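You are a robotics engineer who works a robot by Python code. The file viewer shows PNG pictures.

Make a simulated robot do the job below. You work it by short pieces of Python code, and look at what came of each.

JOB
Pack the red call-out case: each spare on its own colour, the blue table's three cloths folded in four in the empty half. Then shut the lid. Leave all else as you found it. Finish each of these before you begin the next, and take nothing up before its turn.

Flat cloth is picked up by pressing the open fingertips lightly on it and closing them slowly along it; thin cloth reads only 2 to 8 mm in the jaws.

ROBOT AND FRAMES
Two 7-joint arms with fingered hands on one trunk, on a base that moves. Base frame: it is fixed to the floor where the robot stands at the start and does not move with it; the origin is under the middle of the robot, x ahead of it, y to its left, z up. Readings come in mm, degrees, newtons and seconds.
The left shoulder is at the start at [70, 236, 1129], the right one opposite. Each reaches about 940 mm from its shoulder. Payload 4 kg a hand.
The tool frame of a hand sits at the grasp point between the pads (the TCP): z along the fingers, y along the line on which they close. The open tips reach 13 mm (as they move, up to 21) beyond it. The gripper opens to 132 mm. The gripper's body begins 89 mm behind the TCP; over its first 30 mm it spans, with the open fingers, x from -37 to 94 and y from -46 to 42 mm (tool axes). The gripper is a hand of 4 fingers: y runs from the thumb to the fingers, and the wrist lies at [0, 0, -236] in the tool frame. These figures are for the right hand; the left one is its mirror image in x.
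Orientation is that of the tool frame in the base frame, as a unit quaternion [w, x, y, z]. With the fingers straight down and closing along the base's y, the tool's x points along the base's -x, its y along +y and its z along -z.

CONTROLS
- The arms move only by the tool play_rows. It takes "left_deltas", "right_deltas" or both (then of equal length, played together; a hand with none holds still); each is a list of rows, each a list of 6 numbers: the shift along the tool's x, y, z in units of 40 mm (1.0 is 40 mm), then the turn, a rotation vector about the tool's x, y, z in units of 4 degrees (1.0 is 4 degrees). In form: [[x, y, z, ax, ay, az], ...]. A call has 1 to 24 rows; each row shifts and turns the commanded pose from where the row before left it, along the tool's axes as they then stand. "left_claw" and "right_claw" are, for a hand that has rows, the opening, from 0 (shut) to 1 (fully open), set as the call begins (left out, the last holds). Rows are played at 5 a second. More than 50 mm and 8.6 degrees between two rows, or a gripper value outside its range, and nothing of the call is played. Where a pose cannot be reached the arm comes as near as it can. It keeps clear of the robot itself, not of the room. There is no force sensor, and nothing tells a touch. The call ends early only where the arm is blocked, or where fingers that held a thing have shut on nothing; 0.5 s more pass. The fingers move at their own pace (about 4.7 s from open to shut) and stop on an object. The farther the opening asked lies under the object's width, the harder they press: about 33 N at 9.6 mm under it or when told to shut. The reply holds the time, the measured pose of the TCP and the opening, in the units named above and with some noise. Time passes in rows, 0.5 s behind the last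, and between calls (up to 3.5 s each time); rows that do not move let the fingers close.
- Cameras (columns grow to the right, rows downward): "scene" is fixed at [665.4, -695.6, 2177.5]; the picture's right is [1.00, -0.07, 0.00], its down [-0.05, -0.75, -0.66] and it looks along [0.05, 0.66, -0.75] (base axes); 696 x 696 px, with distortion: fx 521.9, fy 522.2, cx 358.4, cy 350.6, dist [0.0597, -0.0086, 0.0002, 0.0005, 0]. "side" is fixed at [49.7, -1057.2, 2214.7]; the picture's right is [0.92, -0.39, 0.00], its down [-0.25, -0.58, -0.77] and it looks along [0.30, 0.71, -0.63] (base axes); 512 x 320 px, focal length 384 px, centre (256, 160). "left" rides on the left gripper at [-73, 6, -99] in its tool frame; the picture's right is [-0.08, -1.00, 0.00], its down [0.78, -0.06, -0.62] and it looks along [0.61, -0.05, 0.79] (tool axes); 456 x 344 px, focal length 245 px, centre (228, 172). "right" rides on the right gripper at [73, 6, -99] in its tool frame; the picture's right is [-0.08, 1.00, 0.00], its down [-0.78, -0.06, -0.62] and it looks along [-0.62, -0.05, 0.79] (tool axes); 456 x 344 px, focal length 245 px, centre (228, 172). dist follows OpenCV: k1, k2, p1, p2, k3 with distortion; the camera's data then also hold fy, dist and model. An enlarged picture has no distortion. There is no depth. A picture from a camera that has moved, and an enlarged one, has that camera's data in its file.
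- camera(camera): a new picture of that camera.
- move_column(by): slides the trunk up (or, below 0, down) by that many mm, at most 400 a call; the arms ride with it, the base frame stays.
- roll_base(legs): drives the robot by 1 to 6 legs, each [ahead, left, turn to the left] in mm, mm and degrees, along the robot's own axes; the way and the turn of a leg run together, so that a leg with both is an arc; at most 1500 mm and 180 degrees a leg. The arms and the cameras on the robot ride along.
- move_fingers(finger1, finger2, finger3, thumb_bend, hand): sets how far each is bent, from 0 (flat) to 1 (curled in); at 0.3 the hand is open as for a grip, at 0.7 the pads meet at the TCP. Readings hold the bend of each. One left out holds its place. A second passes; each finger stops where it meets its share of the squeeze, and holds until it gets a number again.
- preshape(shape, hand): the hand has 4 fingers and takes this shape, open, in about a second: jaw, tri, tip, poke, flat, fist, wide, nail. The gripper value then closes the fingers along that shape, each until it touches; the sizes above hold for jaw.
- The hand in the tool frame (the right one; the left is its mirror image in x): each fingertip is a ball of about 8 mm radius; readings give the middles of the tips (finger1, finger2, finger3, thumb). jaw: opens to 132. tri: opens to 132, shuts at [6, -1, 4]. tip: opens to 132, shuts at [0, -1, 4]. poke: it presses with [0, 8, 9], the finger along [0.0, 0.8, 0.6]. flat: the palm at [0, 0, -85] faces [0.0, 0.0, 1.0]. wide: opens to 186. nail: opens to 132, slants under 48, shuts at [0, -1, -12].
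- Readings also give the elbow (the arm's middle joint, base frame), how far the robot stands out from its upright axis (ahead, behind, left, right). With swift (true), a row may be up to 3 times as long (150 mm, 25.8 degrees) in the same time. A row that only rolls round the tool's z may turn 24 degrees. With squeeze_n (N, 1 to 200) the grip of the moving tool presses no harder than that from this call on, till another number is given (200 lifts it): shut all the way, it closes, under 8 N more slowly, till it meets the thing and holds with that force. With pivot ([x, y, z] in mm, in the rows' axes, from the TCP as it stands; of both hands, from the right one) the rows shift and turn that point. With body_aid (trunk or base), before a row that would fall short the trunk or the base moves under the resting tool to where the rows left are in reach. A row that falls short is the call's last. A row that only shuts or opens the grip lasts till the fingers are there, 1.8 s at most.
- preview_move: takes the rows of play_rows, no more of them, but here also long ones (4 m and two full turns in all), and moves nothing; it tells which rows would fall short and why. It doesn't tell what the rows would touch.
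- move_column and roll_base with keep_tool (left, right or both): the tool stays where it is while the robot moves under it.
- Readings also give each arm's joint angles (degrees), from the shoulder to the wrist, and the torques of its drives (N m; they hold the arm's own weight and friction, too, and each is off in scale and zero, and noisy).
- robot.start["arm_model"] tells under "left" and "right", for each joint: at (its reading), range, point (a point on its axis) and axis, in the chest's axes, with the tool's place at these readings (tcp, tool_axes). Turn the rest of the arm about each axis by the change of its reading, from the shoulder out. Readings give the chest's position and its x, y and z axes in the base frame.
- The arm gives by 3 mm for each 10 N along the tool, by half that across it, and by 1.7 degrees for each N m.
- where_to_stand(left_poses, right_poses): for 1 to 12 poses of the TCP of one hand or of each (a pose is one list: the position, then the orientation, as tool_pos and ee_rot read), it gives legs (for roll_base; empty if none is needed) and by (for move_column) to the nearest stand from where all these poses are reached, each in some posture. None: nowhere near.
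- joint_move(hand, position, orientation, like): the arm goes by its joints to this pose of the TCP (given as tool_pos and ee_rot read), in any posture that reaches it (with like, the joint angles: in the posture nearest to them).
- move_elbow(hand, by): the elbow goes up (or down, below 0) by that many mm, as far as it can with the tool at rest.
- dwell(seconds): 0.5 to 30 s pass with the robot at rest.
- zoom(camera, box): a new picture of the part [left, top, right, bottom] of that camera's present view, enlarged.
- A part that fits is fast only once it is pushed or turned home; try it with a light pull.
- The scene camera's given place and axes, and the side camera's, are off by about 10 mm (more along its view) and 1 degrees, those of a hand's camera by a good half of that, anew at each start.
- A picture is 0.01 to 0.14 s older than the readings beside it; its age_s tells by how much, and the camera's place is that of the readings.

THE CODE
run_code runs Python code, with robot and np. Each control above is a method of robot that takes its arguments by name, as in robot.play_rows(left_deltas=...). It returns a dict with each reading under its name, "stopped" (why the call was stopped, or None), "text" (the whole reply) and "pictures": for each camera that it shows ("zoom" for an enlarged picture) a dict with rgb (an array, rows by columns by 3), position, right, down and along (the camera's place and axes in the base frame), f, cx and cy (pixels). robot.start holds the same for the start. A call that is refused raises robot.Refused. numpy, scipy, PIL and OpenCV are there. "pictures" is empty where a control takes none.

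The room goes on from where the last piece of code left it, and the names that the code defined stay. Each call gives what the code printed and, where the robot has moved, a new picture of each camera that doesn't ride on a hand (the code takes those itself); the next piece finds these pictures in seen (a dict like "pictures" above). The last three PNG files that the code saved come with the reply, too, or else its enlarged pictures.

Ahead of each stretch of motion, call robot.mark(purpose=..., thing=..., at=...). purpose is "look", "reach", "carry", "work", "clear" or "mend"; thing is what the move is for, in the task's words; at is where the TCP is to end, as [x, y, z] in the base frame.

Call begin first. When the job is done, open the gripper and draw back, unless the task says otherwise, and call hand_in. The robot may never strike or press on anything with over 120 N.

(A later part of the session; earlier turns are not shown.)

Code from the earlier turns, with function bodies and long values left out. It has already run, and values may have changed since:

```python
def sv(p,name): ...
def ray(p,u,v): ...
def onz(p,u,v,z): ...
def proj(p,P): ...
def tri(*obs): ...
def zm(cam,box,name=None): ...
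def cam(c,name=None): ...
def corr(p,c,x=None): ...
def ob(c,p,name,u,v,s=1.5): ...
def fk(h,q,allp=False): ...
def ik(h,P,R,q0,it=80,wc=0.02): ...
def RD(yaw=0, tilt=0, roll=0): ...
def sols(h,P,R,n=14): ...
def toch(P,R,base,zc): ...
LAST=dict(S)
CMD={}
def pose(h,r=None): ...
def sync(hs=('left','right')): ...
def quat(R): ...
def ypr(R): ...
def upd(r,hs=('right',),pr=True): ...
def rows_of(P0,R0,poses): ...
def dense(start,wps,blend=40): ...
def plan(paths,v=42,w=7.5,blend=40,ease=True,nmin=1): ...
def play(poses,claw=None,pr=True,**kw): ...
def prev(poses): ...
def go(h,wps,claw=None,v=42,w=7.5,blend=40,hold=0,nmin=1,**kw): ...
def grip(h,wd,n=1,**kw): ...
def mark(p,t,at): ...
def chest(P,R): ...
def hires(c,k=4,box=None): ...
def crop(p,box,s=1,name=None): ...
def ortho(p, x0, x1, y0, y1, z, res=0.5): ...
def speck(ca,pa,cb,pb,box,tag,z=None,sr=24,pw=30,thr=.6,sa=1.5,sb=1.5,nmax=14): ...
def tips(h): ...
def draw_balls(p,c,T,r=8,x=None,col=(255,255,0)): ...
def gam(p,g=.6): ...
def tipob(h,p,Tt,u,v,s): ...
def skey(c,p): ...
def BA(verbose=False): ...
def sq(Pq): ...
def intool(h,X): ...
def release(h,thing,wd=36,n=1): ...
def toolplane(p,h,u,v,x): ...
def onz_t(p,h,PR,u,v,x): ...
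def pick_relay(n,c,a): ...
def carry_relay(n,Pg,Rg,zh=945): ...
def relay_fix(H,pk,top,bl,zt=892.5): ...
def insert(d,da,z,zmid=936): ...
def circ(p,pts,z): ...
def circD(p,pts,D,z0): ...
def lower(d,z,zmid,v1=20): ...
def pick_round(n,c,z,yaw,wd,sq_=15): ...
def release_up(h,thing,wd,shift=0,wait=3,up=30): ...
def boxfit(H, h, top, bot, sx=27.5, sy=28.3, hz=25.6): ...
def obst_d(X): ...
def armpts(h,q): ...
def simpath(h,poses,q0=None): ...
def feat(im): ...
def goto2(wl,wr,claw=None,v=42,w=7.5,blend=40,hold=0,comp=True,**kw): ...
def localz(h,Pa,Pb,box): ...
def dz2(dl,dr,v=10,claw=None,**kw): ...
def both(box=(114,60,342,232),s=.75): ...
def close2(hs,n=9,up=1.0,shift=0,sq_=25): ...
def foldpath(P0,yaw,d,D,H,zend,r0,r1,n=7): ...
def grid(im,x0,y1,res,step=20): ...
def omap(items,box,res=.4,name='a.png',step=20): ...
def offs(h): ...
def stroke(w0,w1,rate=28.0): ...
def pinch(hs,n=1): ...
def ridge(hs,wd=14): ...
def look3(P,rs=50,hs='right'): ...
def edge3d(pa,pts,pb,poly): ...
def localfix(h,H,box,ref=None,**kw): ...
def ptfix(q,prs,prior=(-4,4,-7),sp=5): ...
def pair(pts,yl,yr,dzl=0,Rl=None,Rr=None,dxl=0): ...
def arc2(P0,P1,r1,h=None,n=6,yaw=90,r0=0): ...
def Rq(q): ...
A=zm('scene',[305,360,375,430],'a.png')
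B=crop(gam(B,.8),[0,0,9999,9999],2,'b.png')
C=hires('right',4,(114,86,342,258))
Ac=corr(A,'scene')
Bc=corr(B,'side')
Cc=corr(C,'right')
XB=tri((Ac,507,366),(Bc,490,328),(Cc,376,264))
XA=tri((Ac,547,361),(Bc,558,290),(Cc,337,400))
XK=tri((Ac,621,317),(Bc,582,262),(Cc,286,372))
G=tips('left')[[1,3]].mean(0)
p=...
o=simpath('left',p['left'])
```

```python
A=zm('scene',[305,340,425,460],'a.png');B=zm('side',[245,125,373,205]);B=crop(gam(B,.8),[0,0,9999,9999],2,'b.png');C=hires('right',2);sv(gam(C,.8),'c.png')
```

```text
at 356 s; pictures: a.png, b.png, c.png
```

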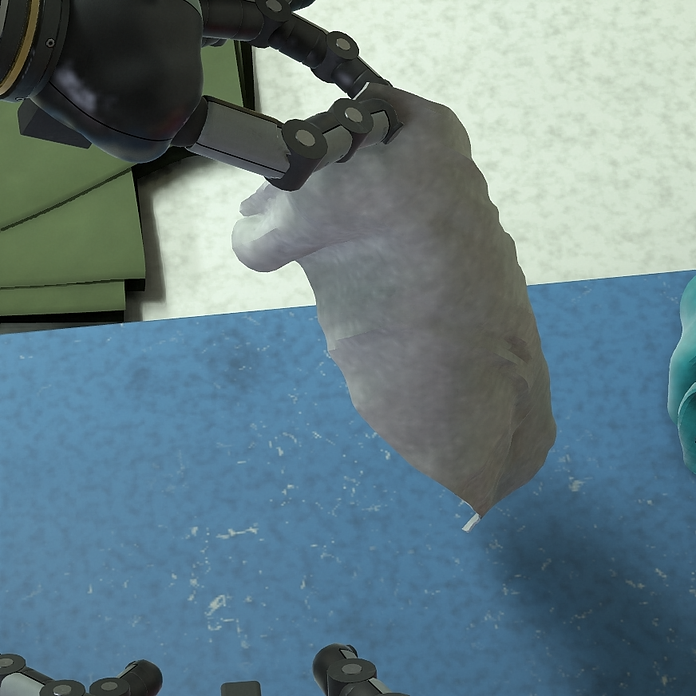

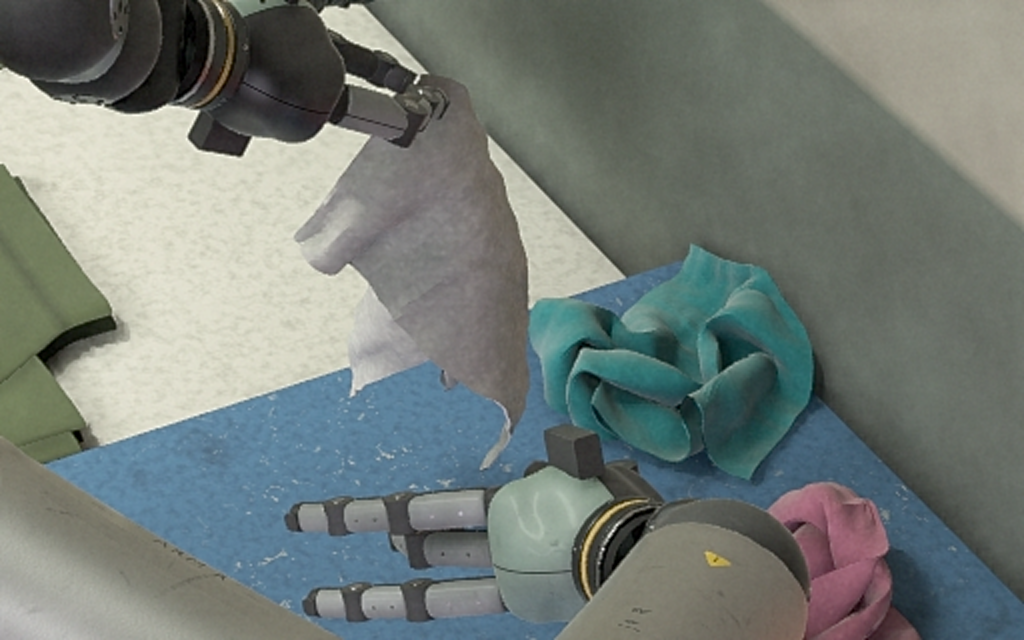

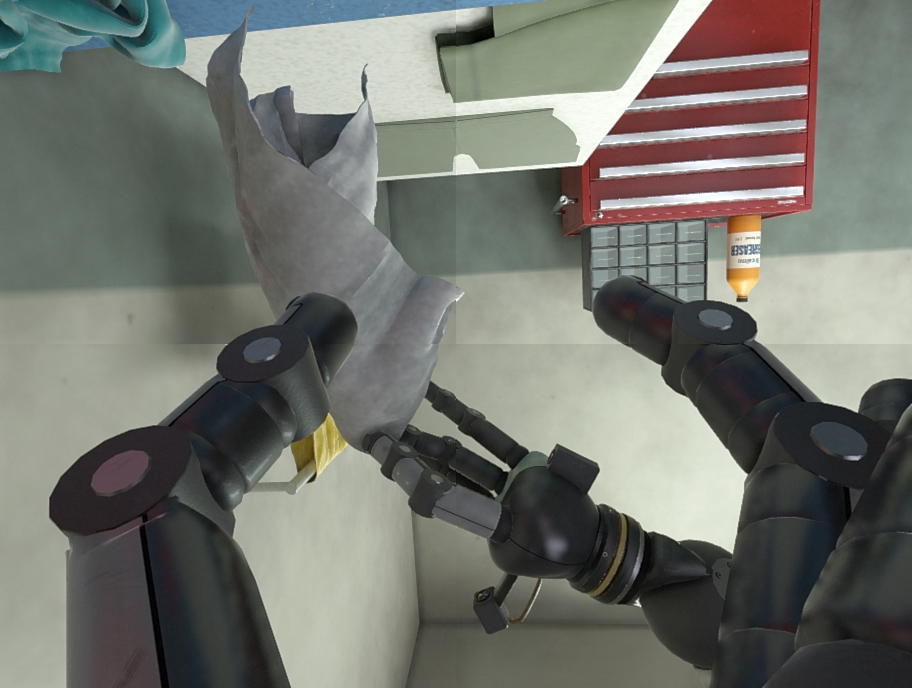

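```python
HL=hires('left',2);sv(HL,'b.png')
Ac=corr(A,'scene');Bc=corr(B,'side');Cc=corr(C,'right');Lc=corr(HL,'left')
XA=tri((Ac,243,208),(Bc,295,238),(Cc,464,293));print(XA,proj(Lc,XA[0]))
```

```text
(array([ 702. ,  163.5, 1119.5]), [5.0, 2.6, 3.7]) [357.9 565.2]
at 357 s; pictures: b.png
```

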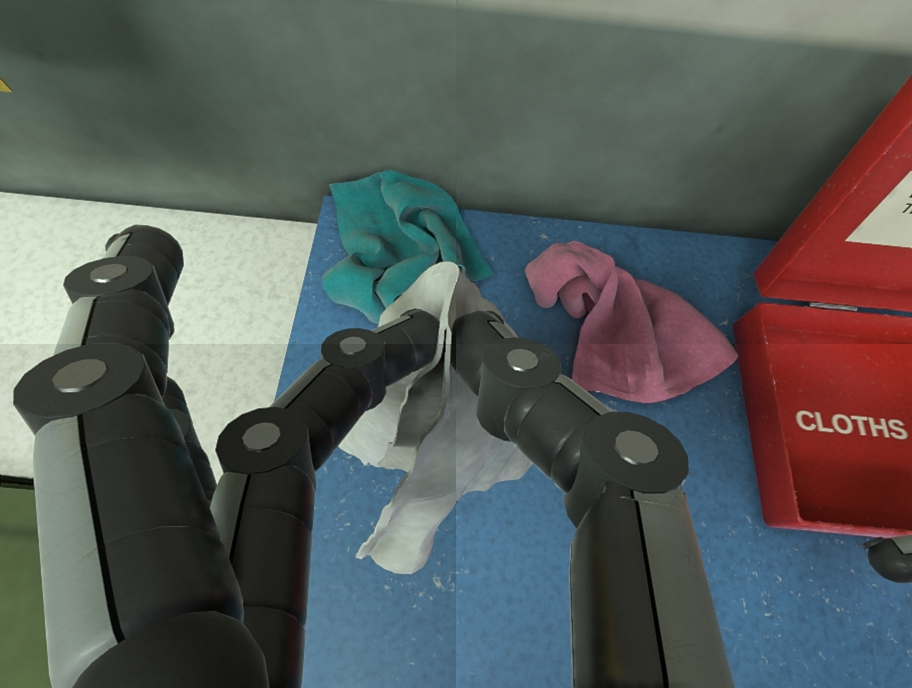

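```python
A=zm('scene',[365,400,415,450],'a.png');B=zm('side',[285,160,333,190]);B=crop(gam(B,.8),[0,0,9999,9999],2,'b.png');C=zm('right',[80,0,200,90]);C=crop(gam(C,.8),[0,0,9999,9999],2,'c.png')
```

```text
at 357 s; pictures: a.png, b.png, c.png
```

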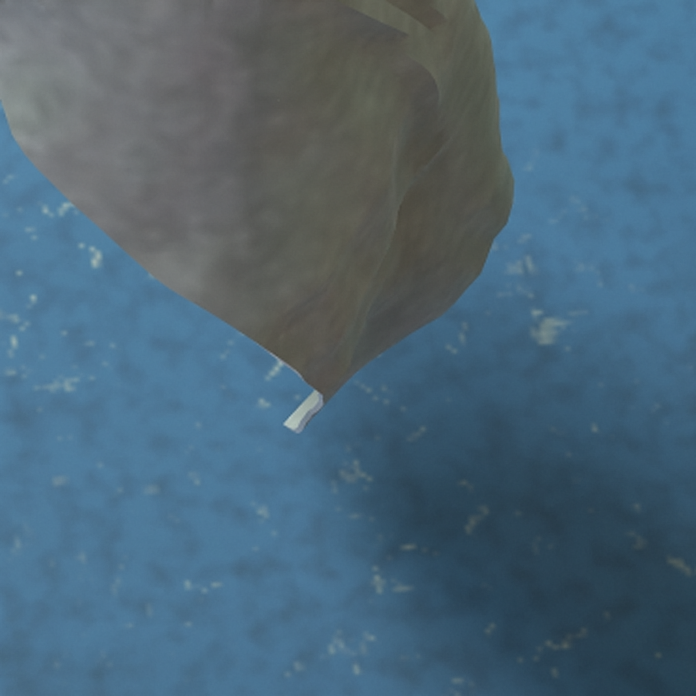

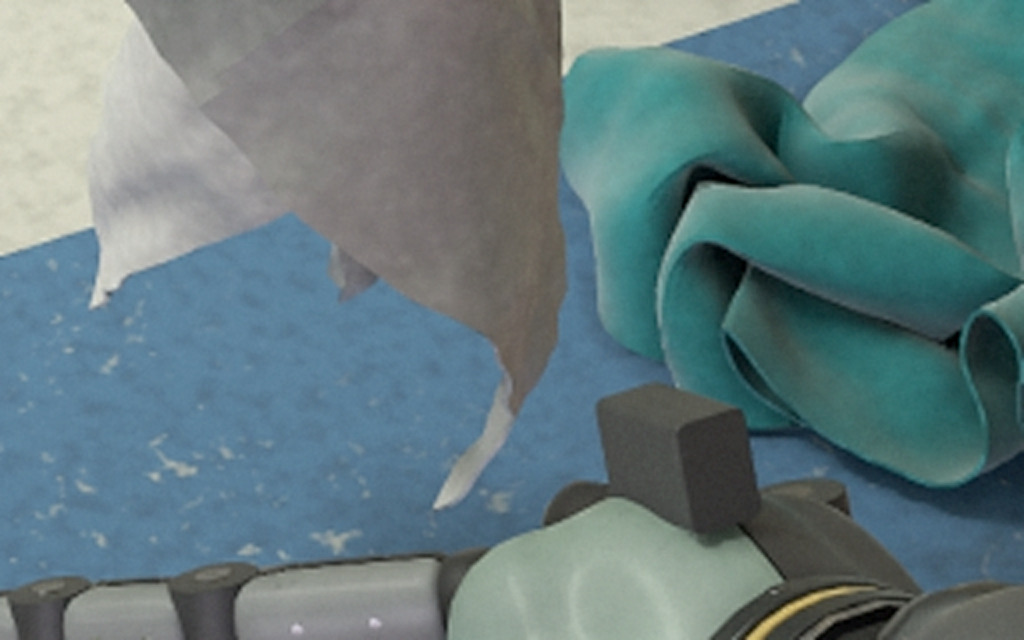

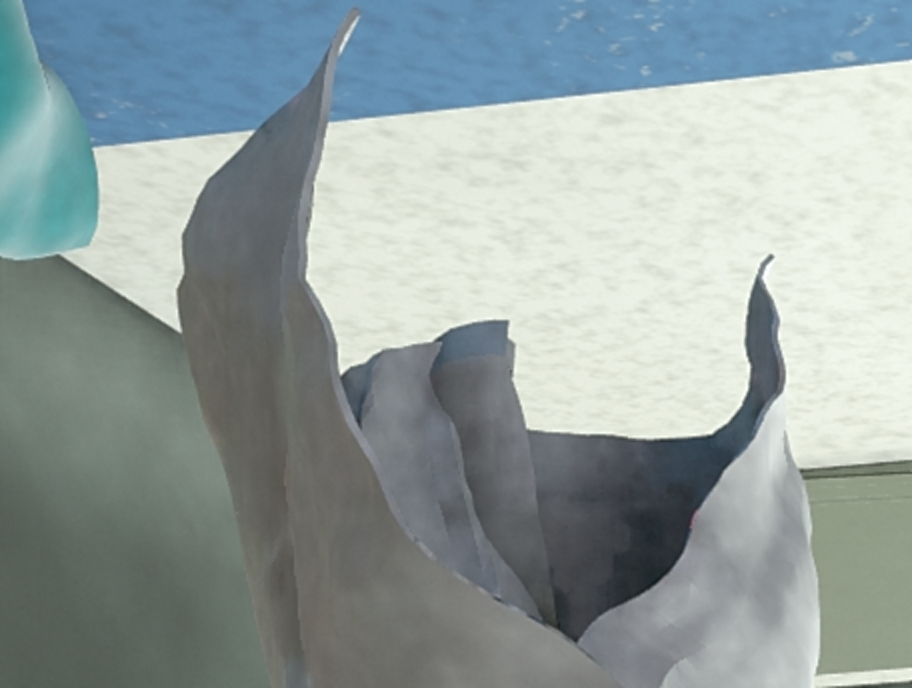

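```python
Ac=corr(A,'scene');Bc=corr(B,'side');Cc=corr(C,'right')
XC=tri((Ac,292,430),(Bc,436,508),(Cc,357,10));print(XC)
print('D',tri((Bc,93,305),(Cc,771,256)))
edge3d(Bc,[(480,440),(503,385),(495,345),(440,315),(380,282)],Cc,[(357,10),(330,70),(320,150),(303,260),(330,330),(350,410),(410,530),(520,610)])
print('far edge');edge3d(Bc,[(515,412),(545,375),(558,340)],Cc,[(325,70),(250,135),(210,180),(183,240)])
```

```text
(array([806.5, 102.1, 947.7]), [1.7, 0.4, 1.8])
D (array([764.5, 191.5, 951.4]), [0.5, 0.5])
(480, 440) [809.7  92.3 976.1] [0.0, 0.0]
(503, 385) [ 799.4   70.7 1014.1] [0.2, 0.2]
(495, 345) [ 807.9   89.2 1007.5] [0.7, 0.7]
(440, 315) [840.2 160.5 947.5] [0.0, 0.0]
(380, 282) [860.8 219.7 902.9] [0.0, 0.0]
far edge
(515, 412) [829.8 109.6 963. ] [0.0, 0.0]
(545, 375) [837.6 110.8 970.6] [0.0, 0.0]
(558, 340) [846.2 121.7 969. ] [1.0, 1.0]
at 357 s; pictures: none, as the robot has not moved
```

```python
R=RD(63,65);T=np.array([813,107,966.5])
mark('reach','white cloth: bottom corner',T)
go('right',[(T-R[:,2]*45,R)],claw=40,v=30)
print(tips('right')[[1,3]])
A=zm('scene',[365,400,415,450],'a.png');B=zm('side',[285,160,333,190]);B=crop(gam(B,.8),[0,0,9999,9999],2,'b.png');C=hires('right',4,(114,86,342,258));sv(gam(C,.8),'c.png')
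```

```text
right [793.1  70.1 986.4] ypr [63.  64.9 -0.3] w 38.5 q [58, 38, -99, 88, 1, 5, -29] t 359.4
[[771.3  85.3 984.3]
 [822.3  59.5 984.8]]
at 359 s; pictures: scene, side, a.png, b.png, c.png
```

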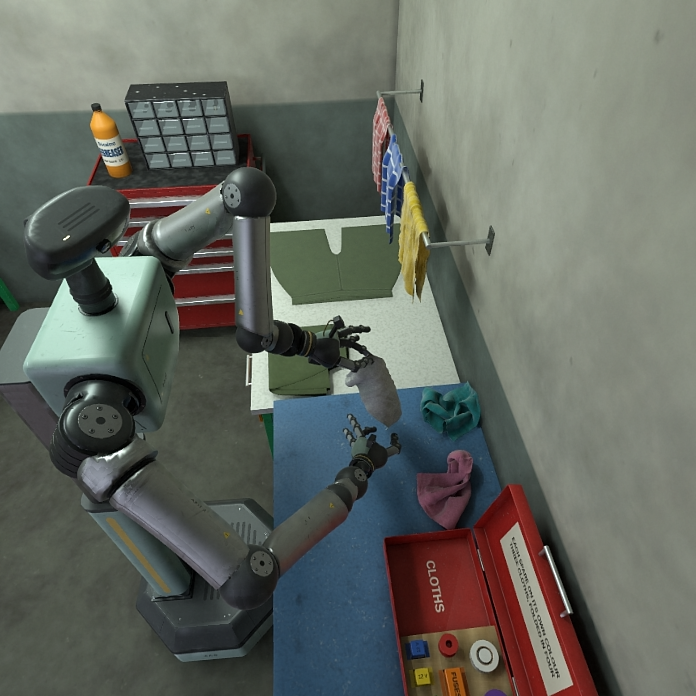

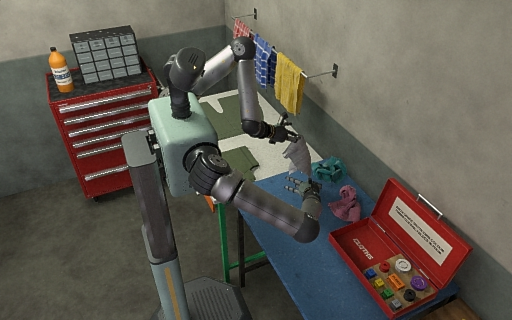

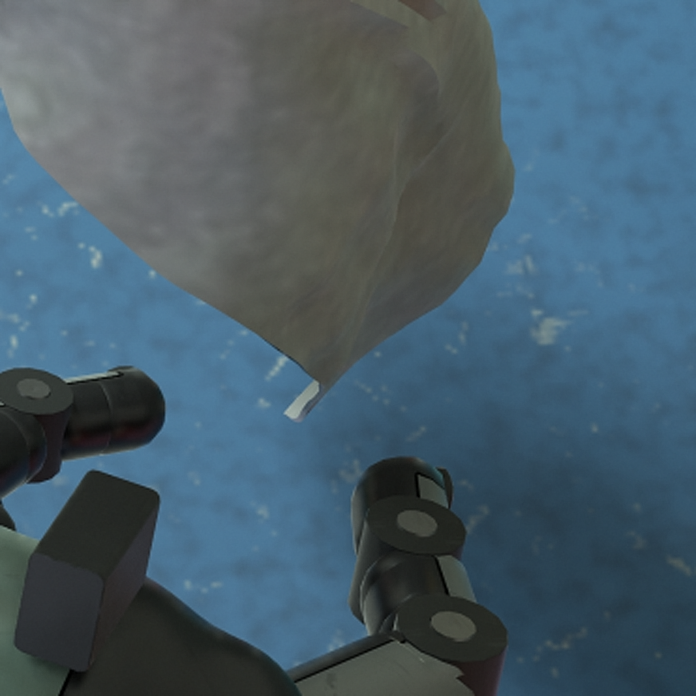

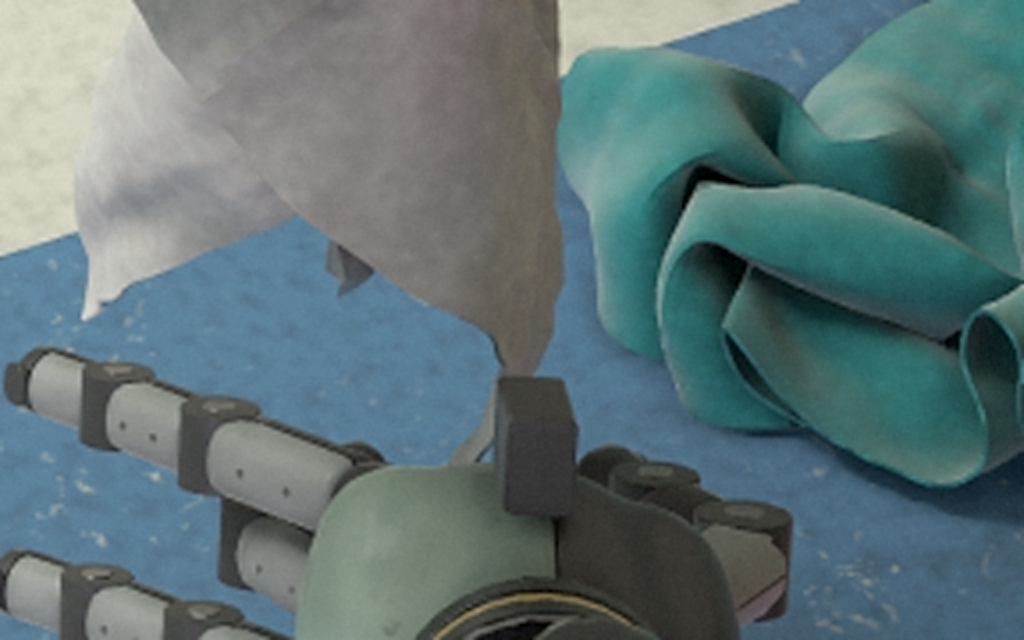

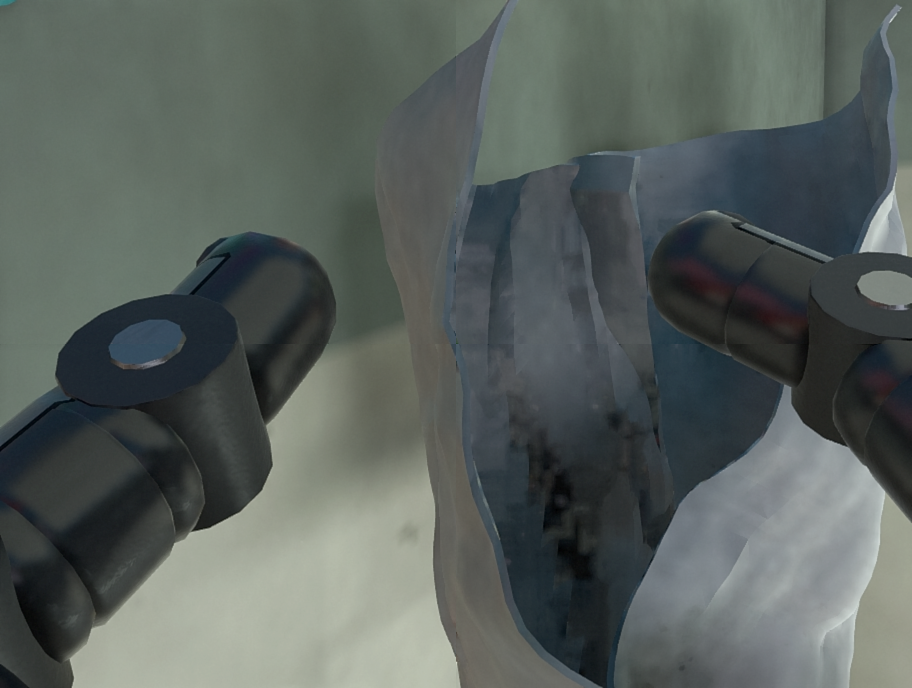

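```python
Ac=corr(A,'scene');Bc=corr(B,'side');Cc=corr(C,'right')
XC=tri((Ac,293,418),(Cc,514,-4));print(XC)
T=XC[0]+[6.5,6,18.5];print(T)
go('right',[(T,R)],claw=30,v=12)
A=zm('scene',[365,400,415,450],'a.png');C=hires('right',4,(114,43,342,215));sv(gam(C,.8),'c.png');print(tips('right')[[1,3]])
```

```text
(array([806.8, 106. , 946.1]), [2.1, 2.1])
[813.3 112.  964.6]
right [812.3 111.7 964.5] ypr [63.3 64.9 -0.1] w 28.4 q [56, 30, -98, 79, 1, 6, -29] t 361.3
[[793.5 126.  962.5]
 [834.9 104.4 963.8]]
at 361 s; pictures: scene, side, a.png, c.png
```

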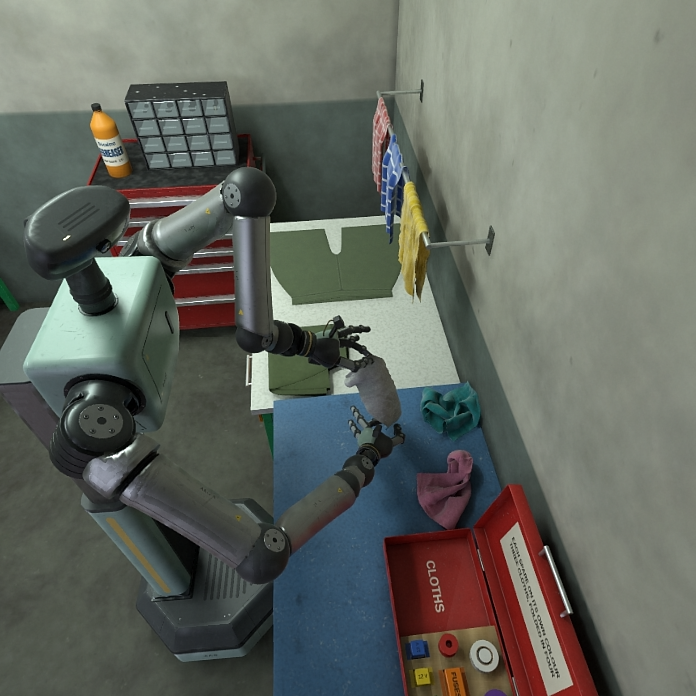

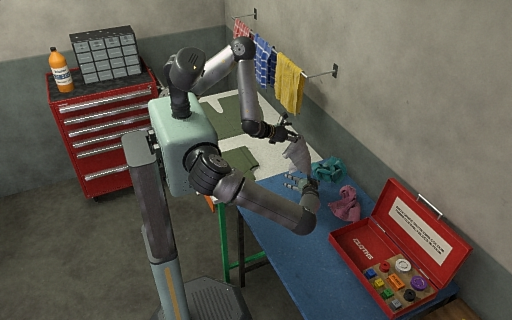

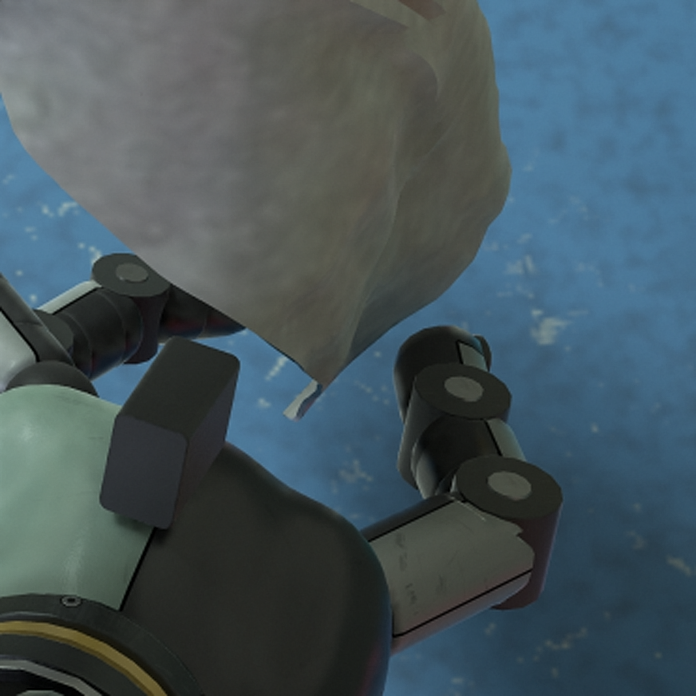

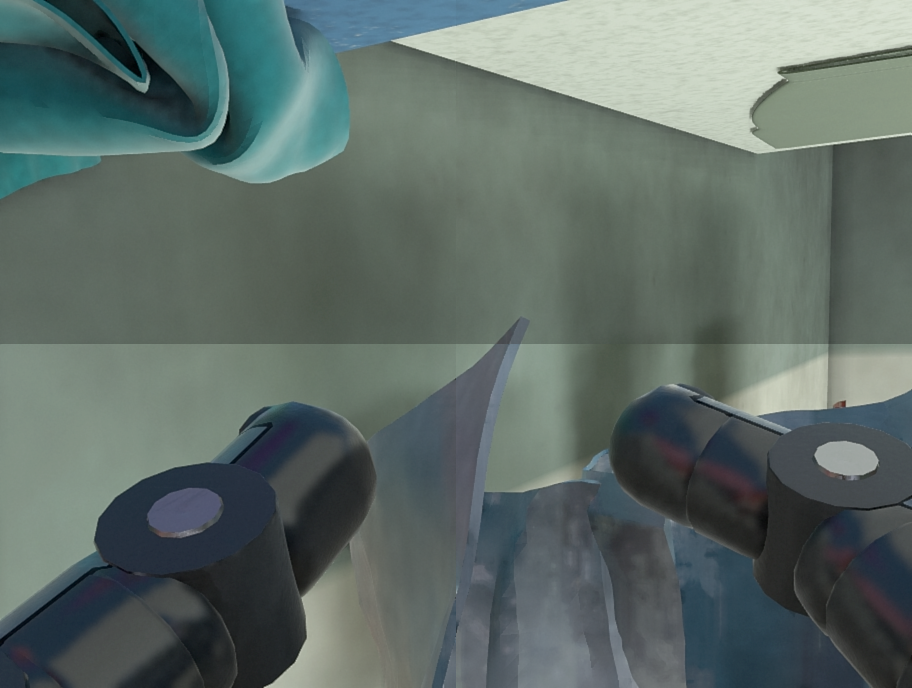

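```python
P0=CMD['right'][0];play({'right':[(P0+R[:,2]*1.5-R[:,1]*1.5,R)]*6},{'right':0},squeeze_n=12);print(LAST['right_fingertips'])
A=zm('scene',[365,400,415,450],'a.png');C=hires('right',4,(114,43,342,215));sv(gam(C,.8),'c.png')
```

```text
right [814.4 112.  964. ] ypr [63.2 64.9 -0.1] w 0.0 q [56, 29, -98, 78, 0, 6, -29] t 362.9
[[22.9, 102.3, -13.1], [0.7, 6.7, 7.5], [-23.4, 101.9, -11.8], [0.0, -8.9, 5.3]]
at 363 s; pictures: scene, side, a.png, c.png
```

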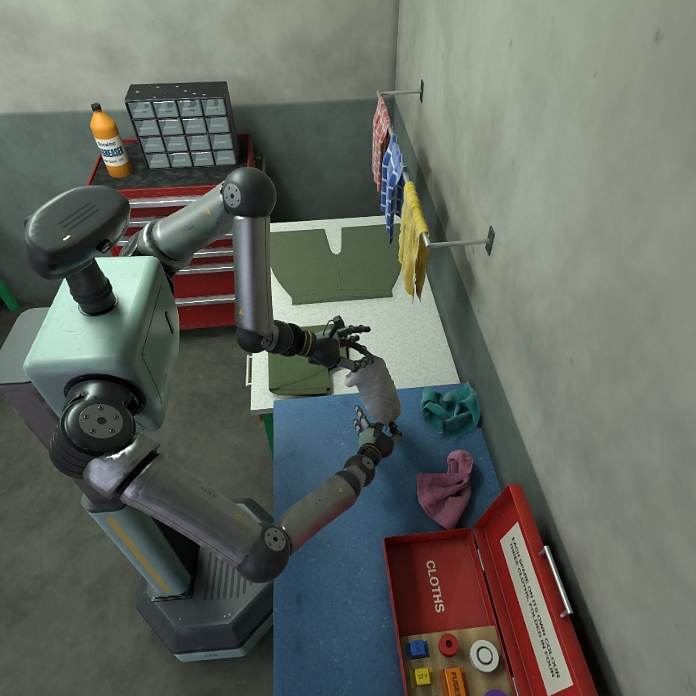

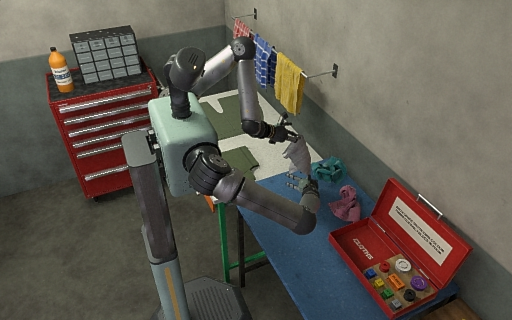

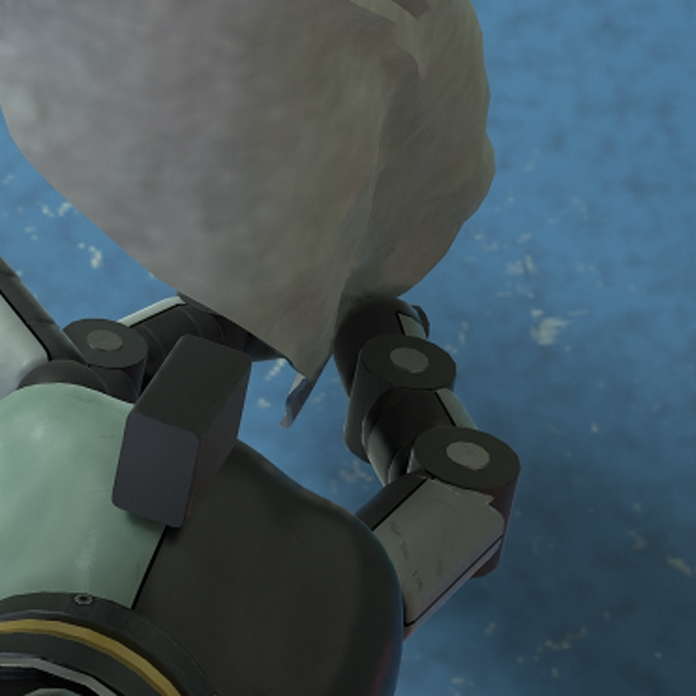

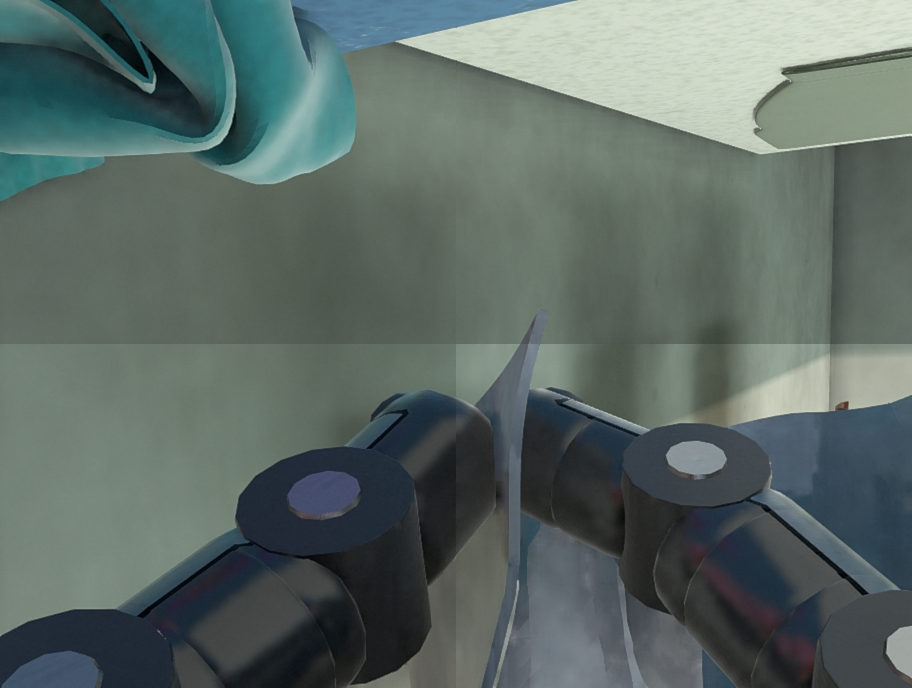

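```python
mark('work','white cloth: hang it from the new corner',(700,-30,1275))
p=plan({'left':[(np.array([752,160,1205.]),RD(25,40)),(np.array([738,180,1180.]),RD(55,12)),(np.array([725,185,1160.]),RD(80,-10))],
        'right':[(np.array([785,30,1010.]),RD(72,48)),(np.array([745,-30,1100.]),RD(82,25)),(np.array([710,-40,1210.]),RD(90,5))]},v=25,w=7.5)
print(len(p['left']),prev(p)[:25],[round(np.linalg.norm(a[0]-b[0])) for a,b in zip(p['left'],p['right'])])
if prev(p).startswith('every'):
    play(p);print(LAST['right_fingertips'])
    p=plan({'left':[(np.array([715,200,1150.]),RD(88,-30)),(np.array([700,205,1100.]),RD(90,-60))],'right':[(np.array([705,-35,1245.]),RD(90,0)),(np.array([700,-30,1278.]),RD(90,0))]},v=15,w=6)
    p={h:[CMD[h]]*2+p[h] for h in p};print(prev(p)[:25])
    if prev(p).startswith('every'): play(p,{'left':60})
```

```text
16 every row is in reach
lef [260, 249, 242, 236, 230, 226, 221, 219, 219, 219, 219, 218, 218, 221, 227, 231]
left [ 725.   184.5 1159.5] ypr [79.6 -9.9  0.2] w 0.0 q [118, 32, -123, 104, -58, 23, -27] t 367.8
right [ 709.5  -38.6 1210.5] ypr [89.8  4.9 -0.1] w 0.0 q [117, 26, -110, 104, -72, 23, -13] t 367.8
[[22.9, 88.6, -0.5], [-0.8, 6.3, 5.6], [-23.2, 78.4, 2.9], [0.7, -7.8, 3.4]]
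every row is in reach
lef
left [ 700.1  204.2 1099.6] ypr [ 89.5 -60.2   0.2] w 60.5 q [90, 62, -120, 102, -17, 38, -38] t 372.4
right [ 700.   -29.8 1278.8] ypr [90.2 -0.5 -0.2] w 0.0 q [132, 18, -118, 102, -70, 36, -10] t 372.4
at 372 s; pictures: scene, side
```

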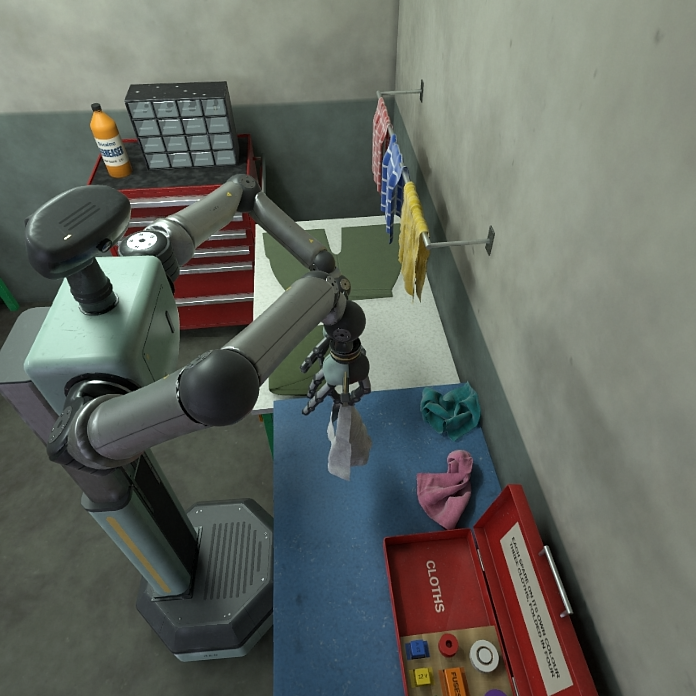

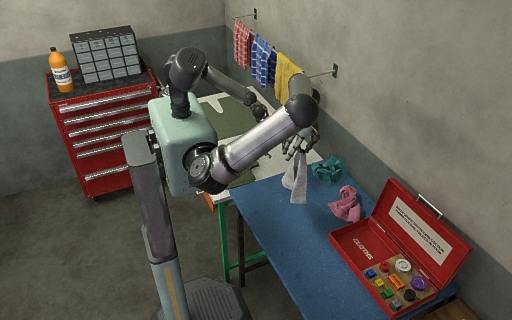

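```python
A=zm('scene',[285,385,405,505],'a.png');B=zm('side',[235,140,363,220]);B=crop(gam(B,.8),[0,0,9999,9999],2,'b.png');C=hires('left',2);sv(gam(C,.8),'c.png')
```

```text
at 375 s; pictures: a.png, b.png, c.png
```

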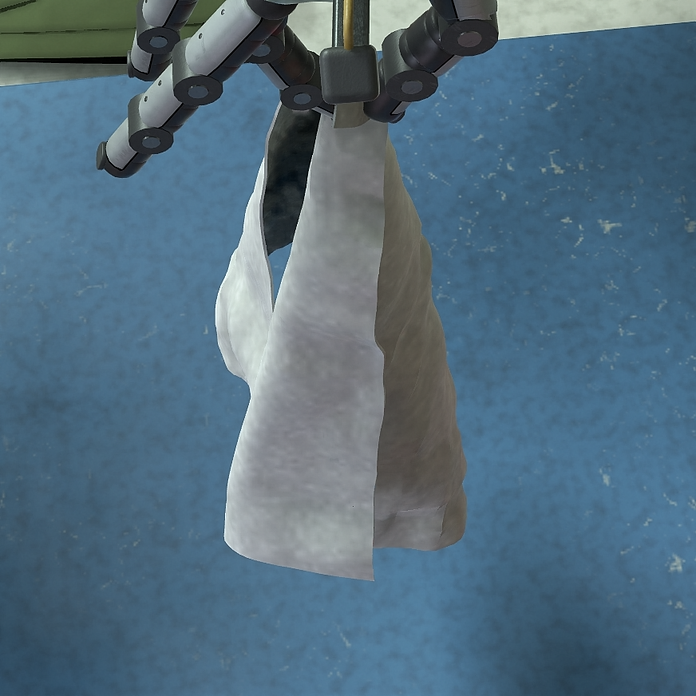

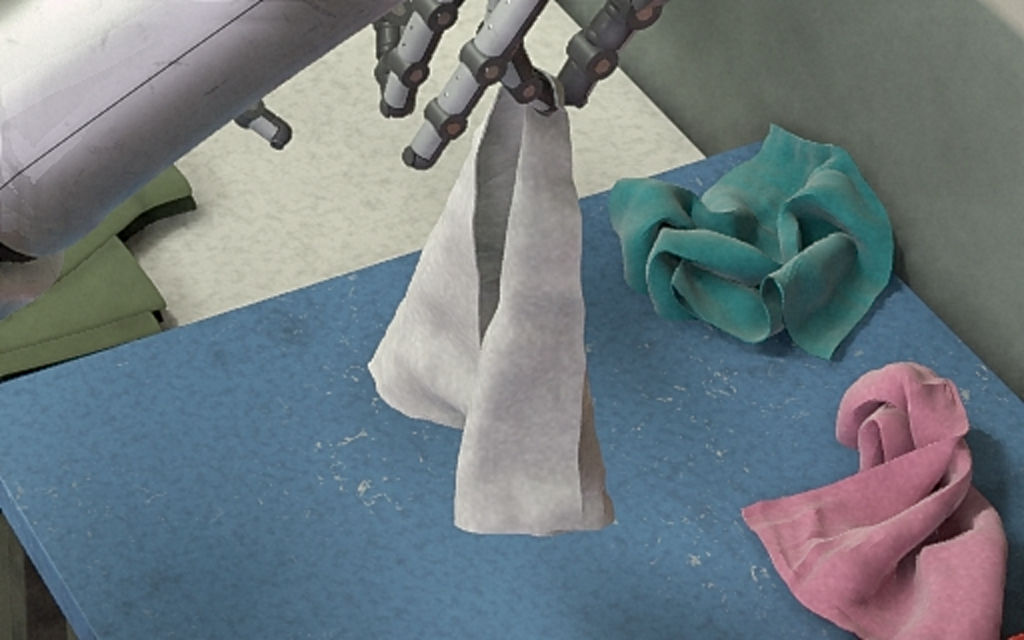

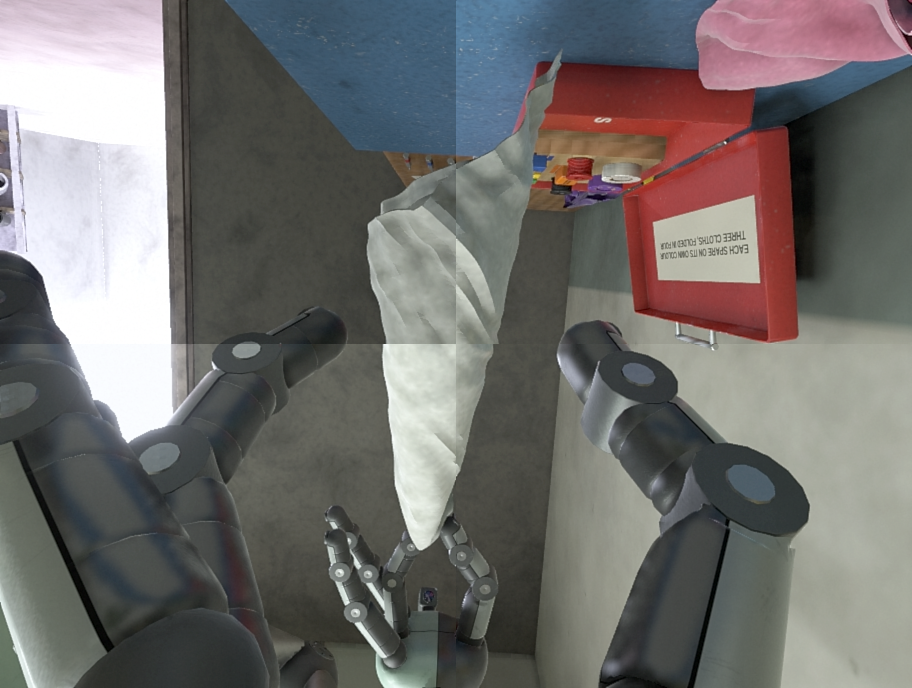

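```python
Ac=corr(A,'scene');Bc=corr(B,'side');Cc=corr(C,'left')
XD=tri((Ac,374,580),(Bc,584,531));print(XD,tri((Ac,227,545),(Bc,457,526)),tri((Ac,462,538),(Bc,613,520)))
G=tips('right')[[1,3]].mean(0);print(G,np.linalg.norm(XD[0]-G))
mark('work','white cloth: turn its corner toward the left hand',(670,20,1278))
p=plan({'right':[(np.array([670,20,1278.]),RD(180,0,0))]},w=7.5);print(prev(p)[:25])
if prev(p).startswith('every'): play(p);print(LAST['right_fingertips'])
```

```text
(array([ 695.6, -101.8, 1034.4]), [2.2, 2.2]) (array([ 634.5,  -79.1, 1037.8]), [1.5, 1.5]) (array([736.1, -66.2, 994.4]), [4.3, 4.3])
[ 700.7  -29.8 1274.3] 250.51564314243117
every row is in reach
rig
right [ 669.6   20.4 1278.7] ypr [179.9   0.2  -0.5] w 0.0 q [139, 11, -123, 106, -55, 40, -87] t 378.1
[[22.9, 88.6, -0.5], [-0.8, 6.3, 5.6], [-23.2, 78.4, 2.9], [0.2, -7.1, 4.4]]
at 378 s; pictures: scene, side
```

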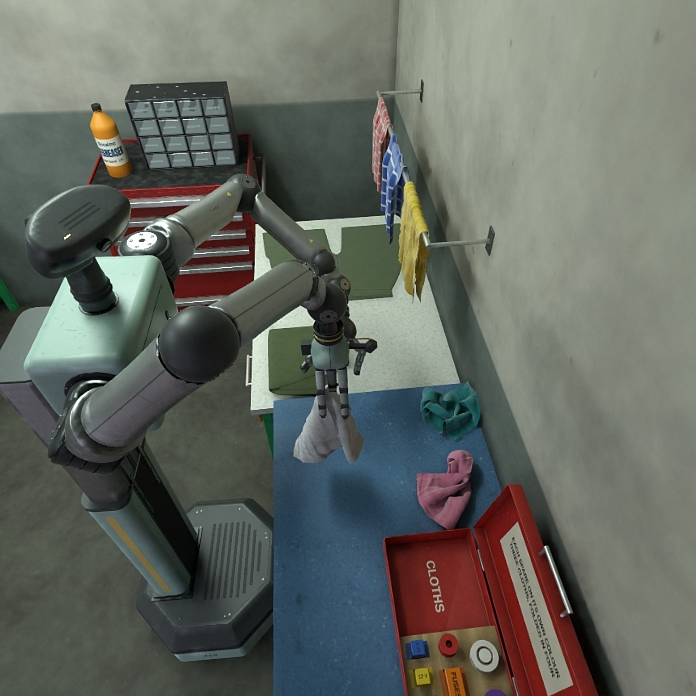

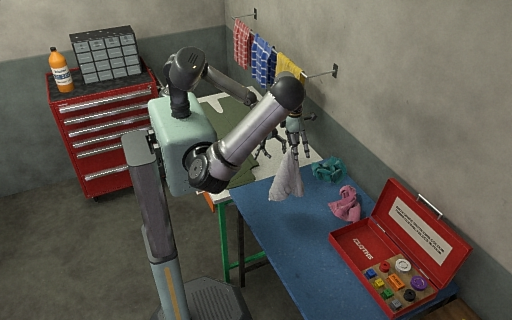

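```python
A=zm('scene',[300,380,400,480],'a.png');B=zm('side',[245,145,341,205]);B=crop(gam(B,.8),[0,0,9999,9999],2,'b.png');C=hires('left',2);sv(gam(C,.8),'c.png')
```

```text
at 380 s; pictures: a.png, b.png, c.png
```

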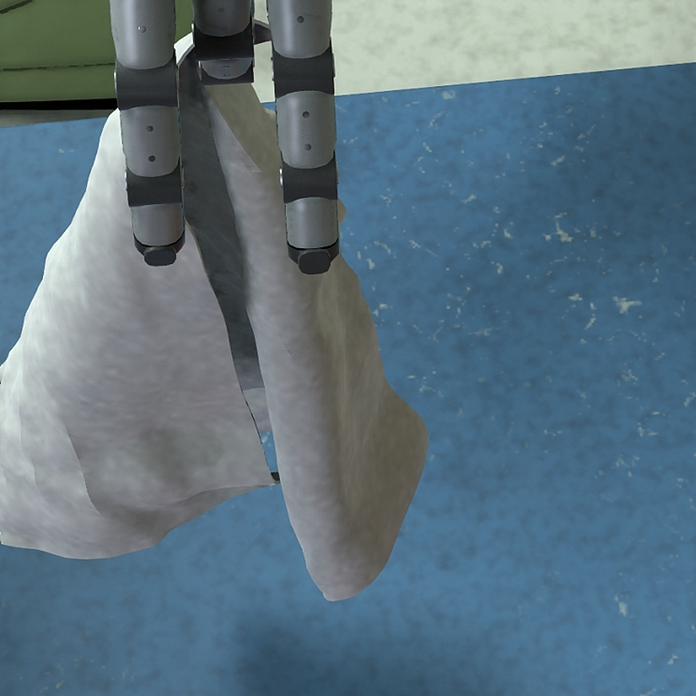

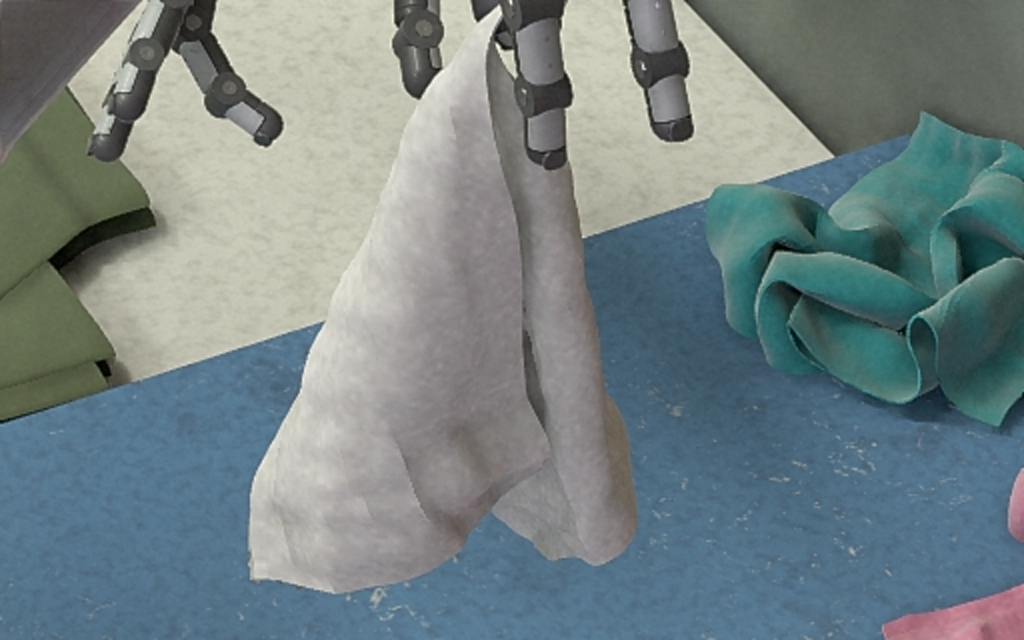

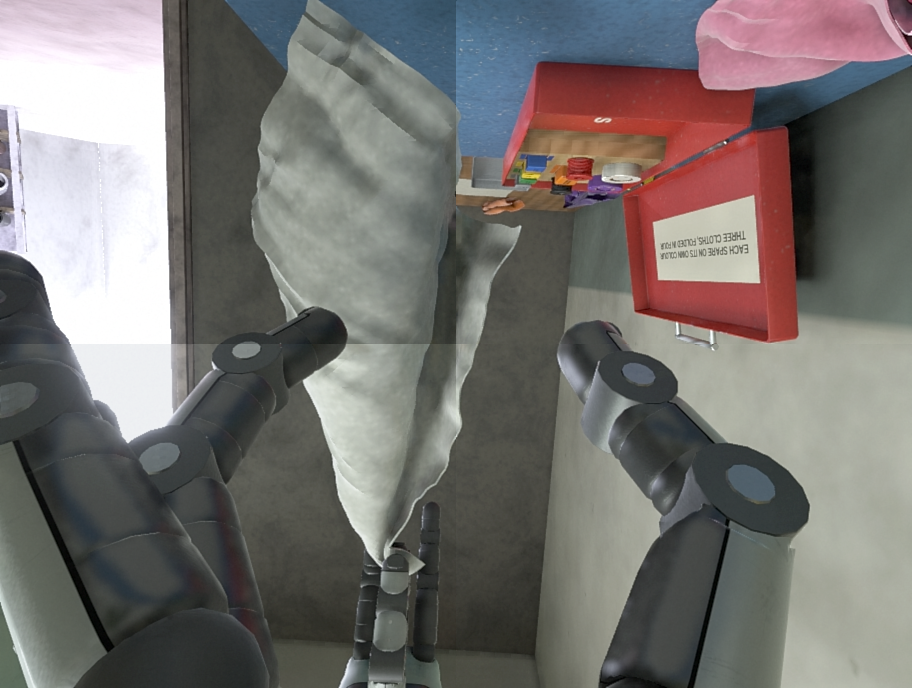

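```python
Ac=corr(A,'scene');Bc=corr(B,'side');Cc=corr(C,'left')
print(tri((Ac,428,437),(Cc,521,227)))
mark('reach','white cloth: second corner',(730,62,1048))
p=plan({'right':[(np.array([670,20,1278.]),RD(225,0,0))],'left':[(np.array([722,135,1070.]),RD(88,-60))]},w=6);print(prev(p)[:25])
if prev(p).startswith('every'): play(p,{'left':46});print(LAST['right_fingertips'])
```

```text
(array([ 738.1,    9.5, 1043.9]), [6.0, 6.0])
every row is in reach
lef
right [ 669.7   20.7 1278.6] ypr [-135.     0.2   -0.2] w 0.0 q [143, 8, -128, 108, -47, 42, -128] t 382.4
left [ 722.   134.5 1069.6] ypr [ 88.3 -59.9  -0.3] w 46.0 q [85, 50, -118, 96, -12, 35, -34] t 382.4
[[22.9, 88.6, -0.5], [-0.8, 6.3, 5.6], [-23.2, 78.4, 2.9], [0.2, -7.1, 4.4]]
at 382 s; pictures: scene, side
```

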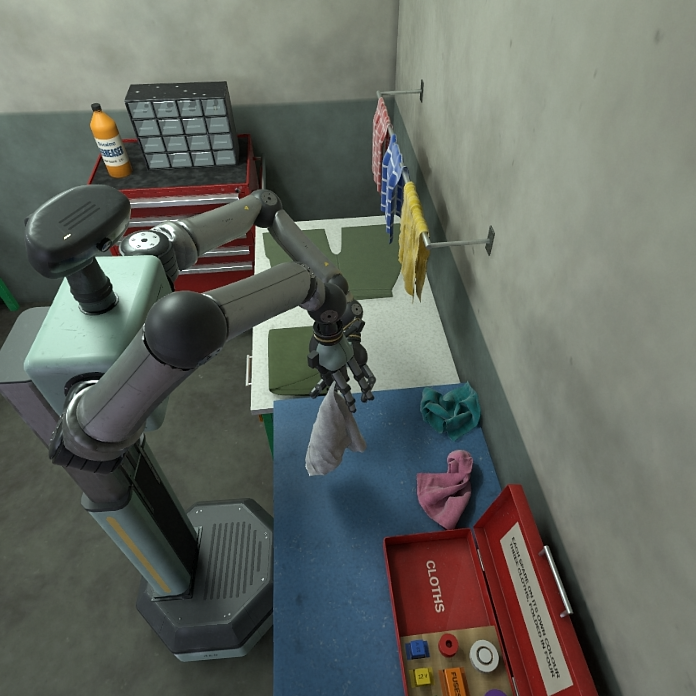

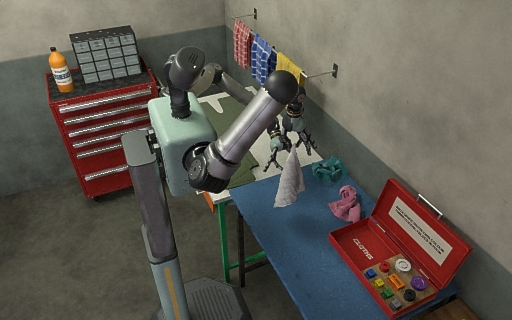

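```python
A=zm('scene',[305,375,385,455],'a.png');B=zm('side',[255,150,335,200]);B=crop(gam(B,.8),[0,0,9999,9999],2,'b.png');C=hires('left',4,(114,43,342,215));sv(gam(C,.8),'c.png')
```

```text
at 383 s; pictures: a.png, b.png, c.png
```

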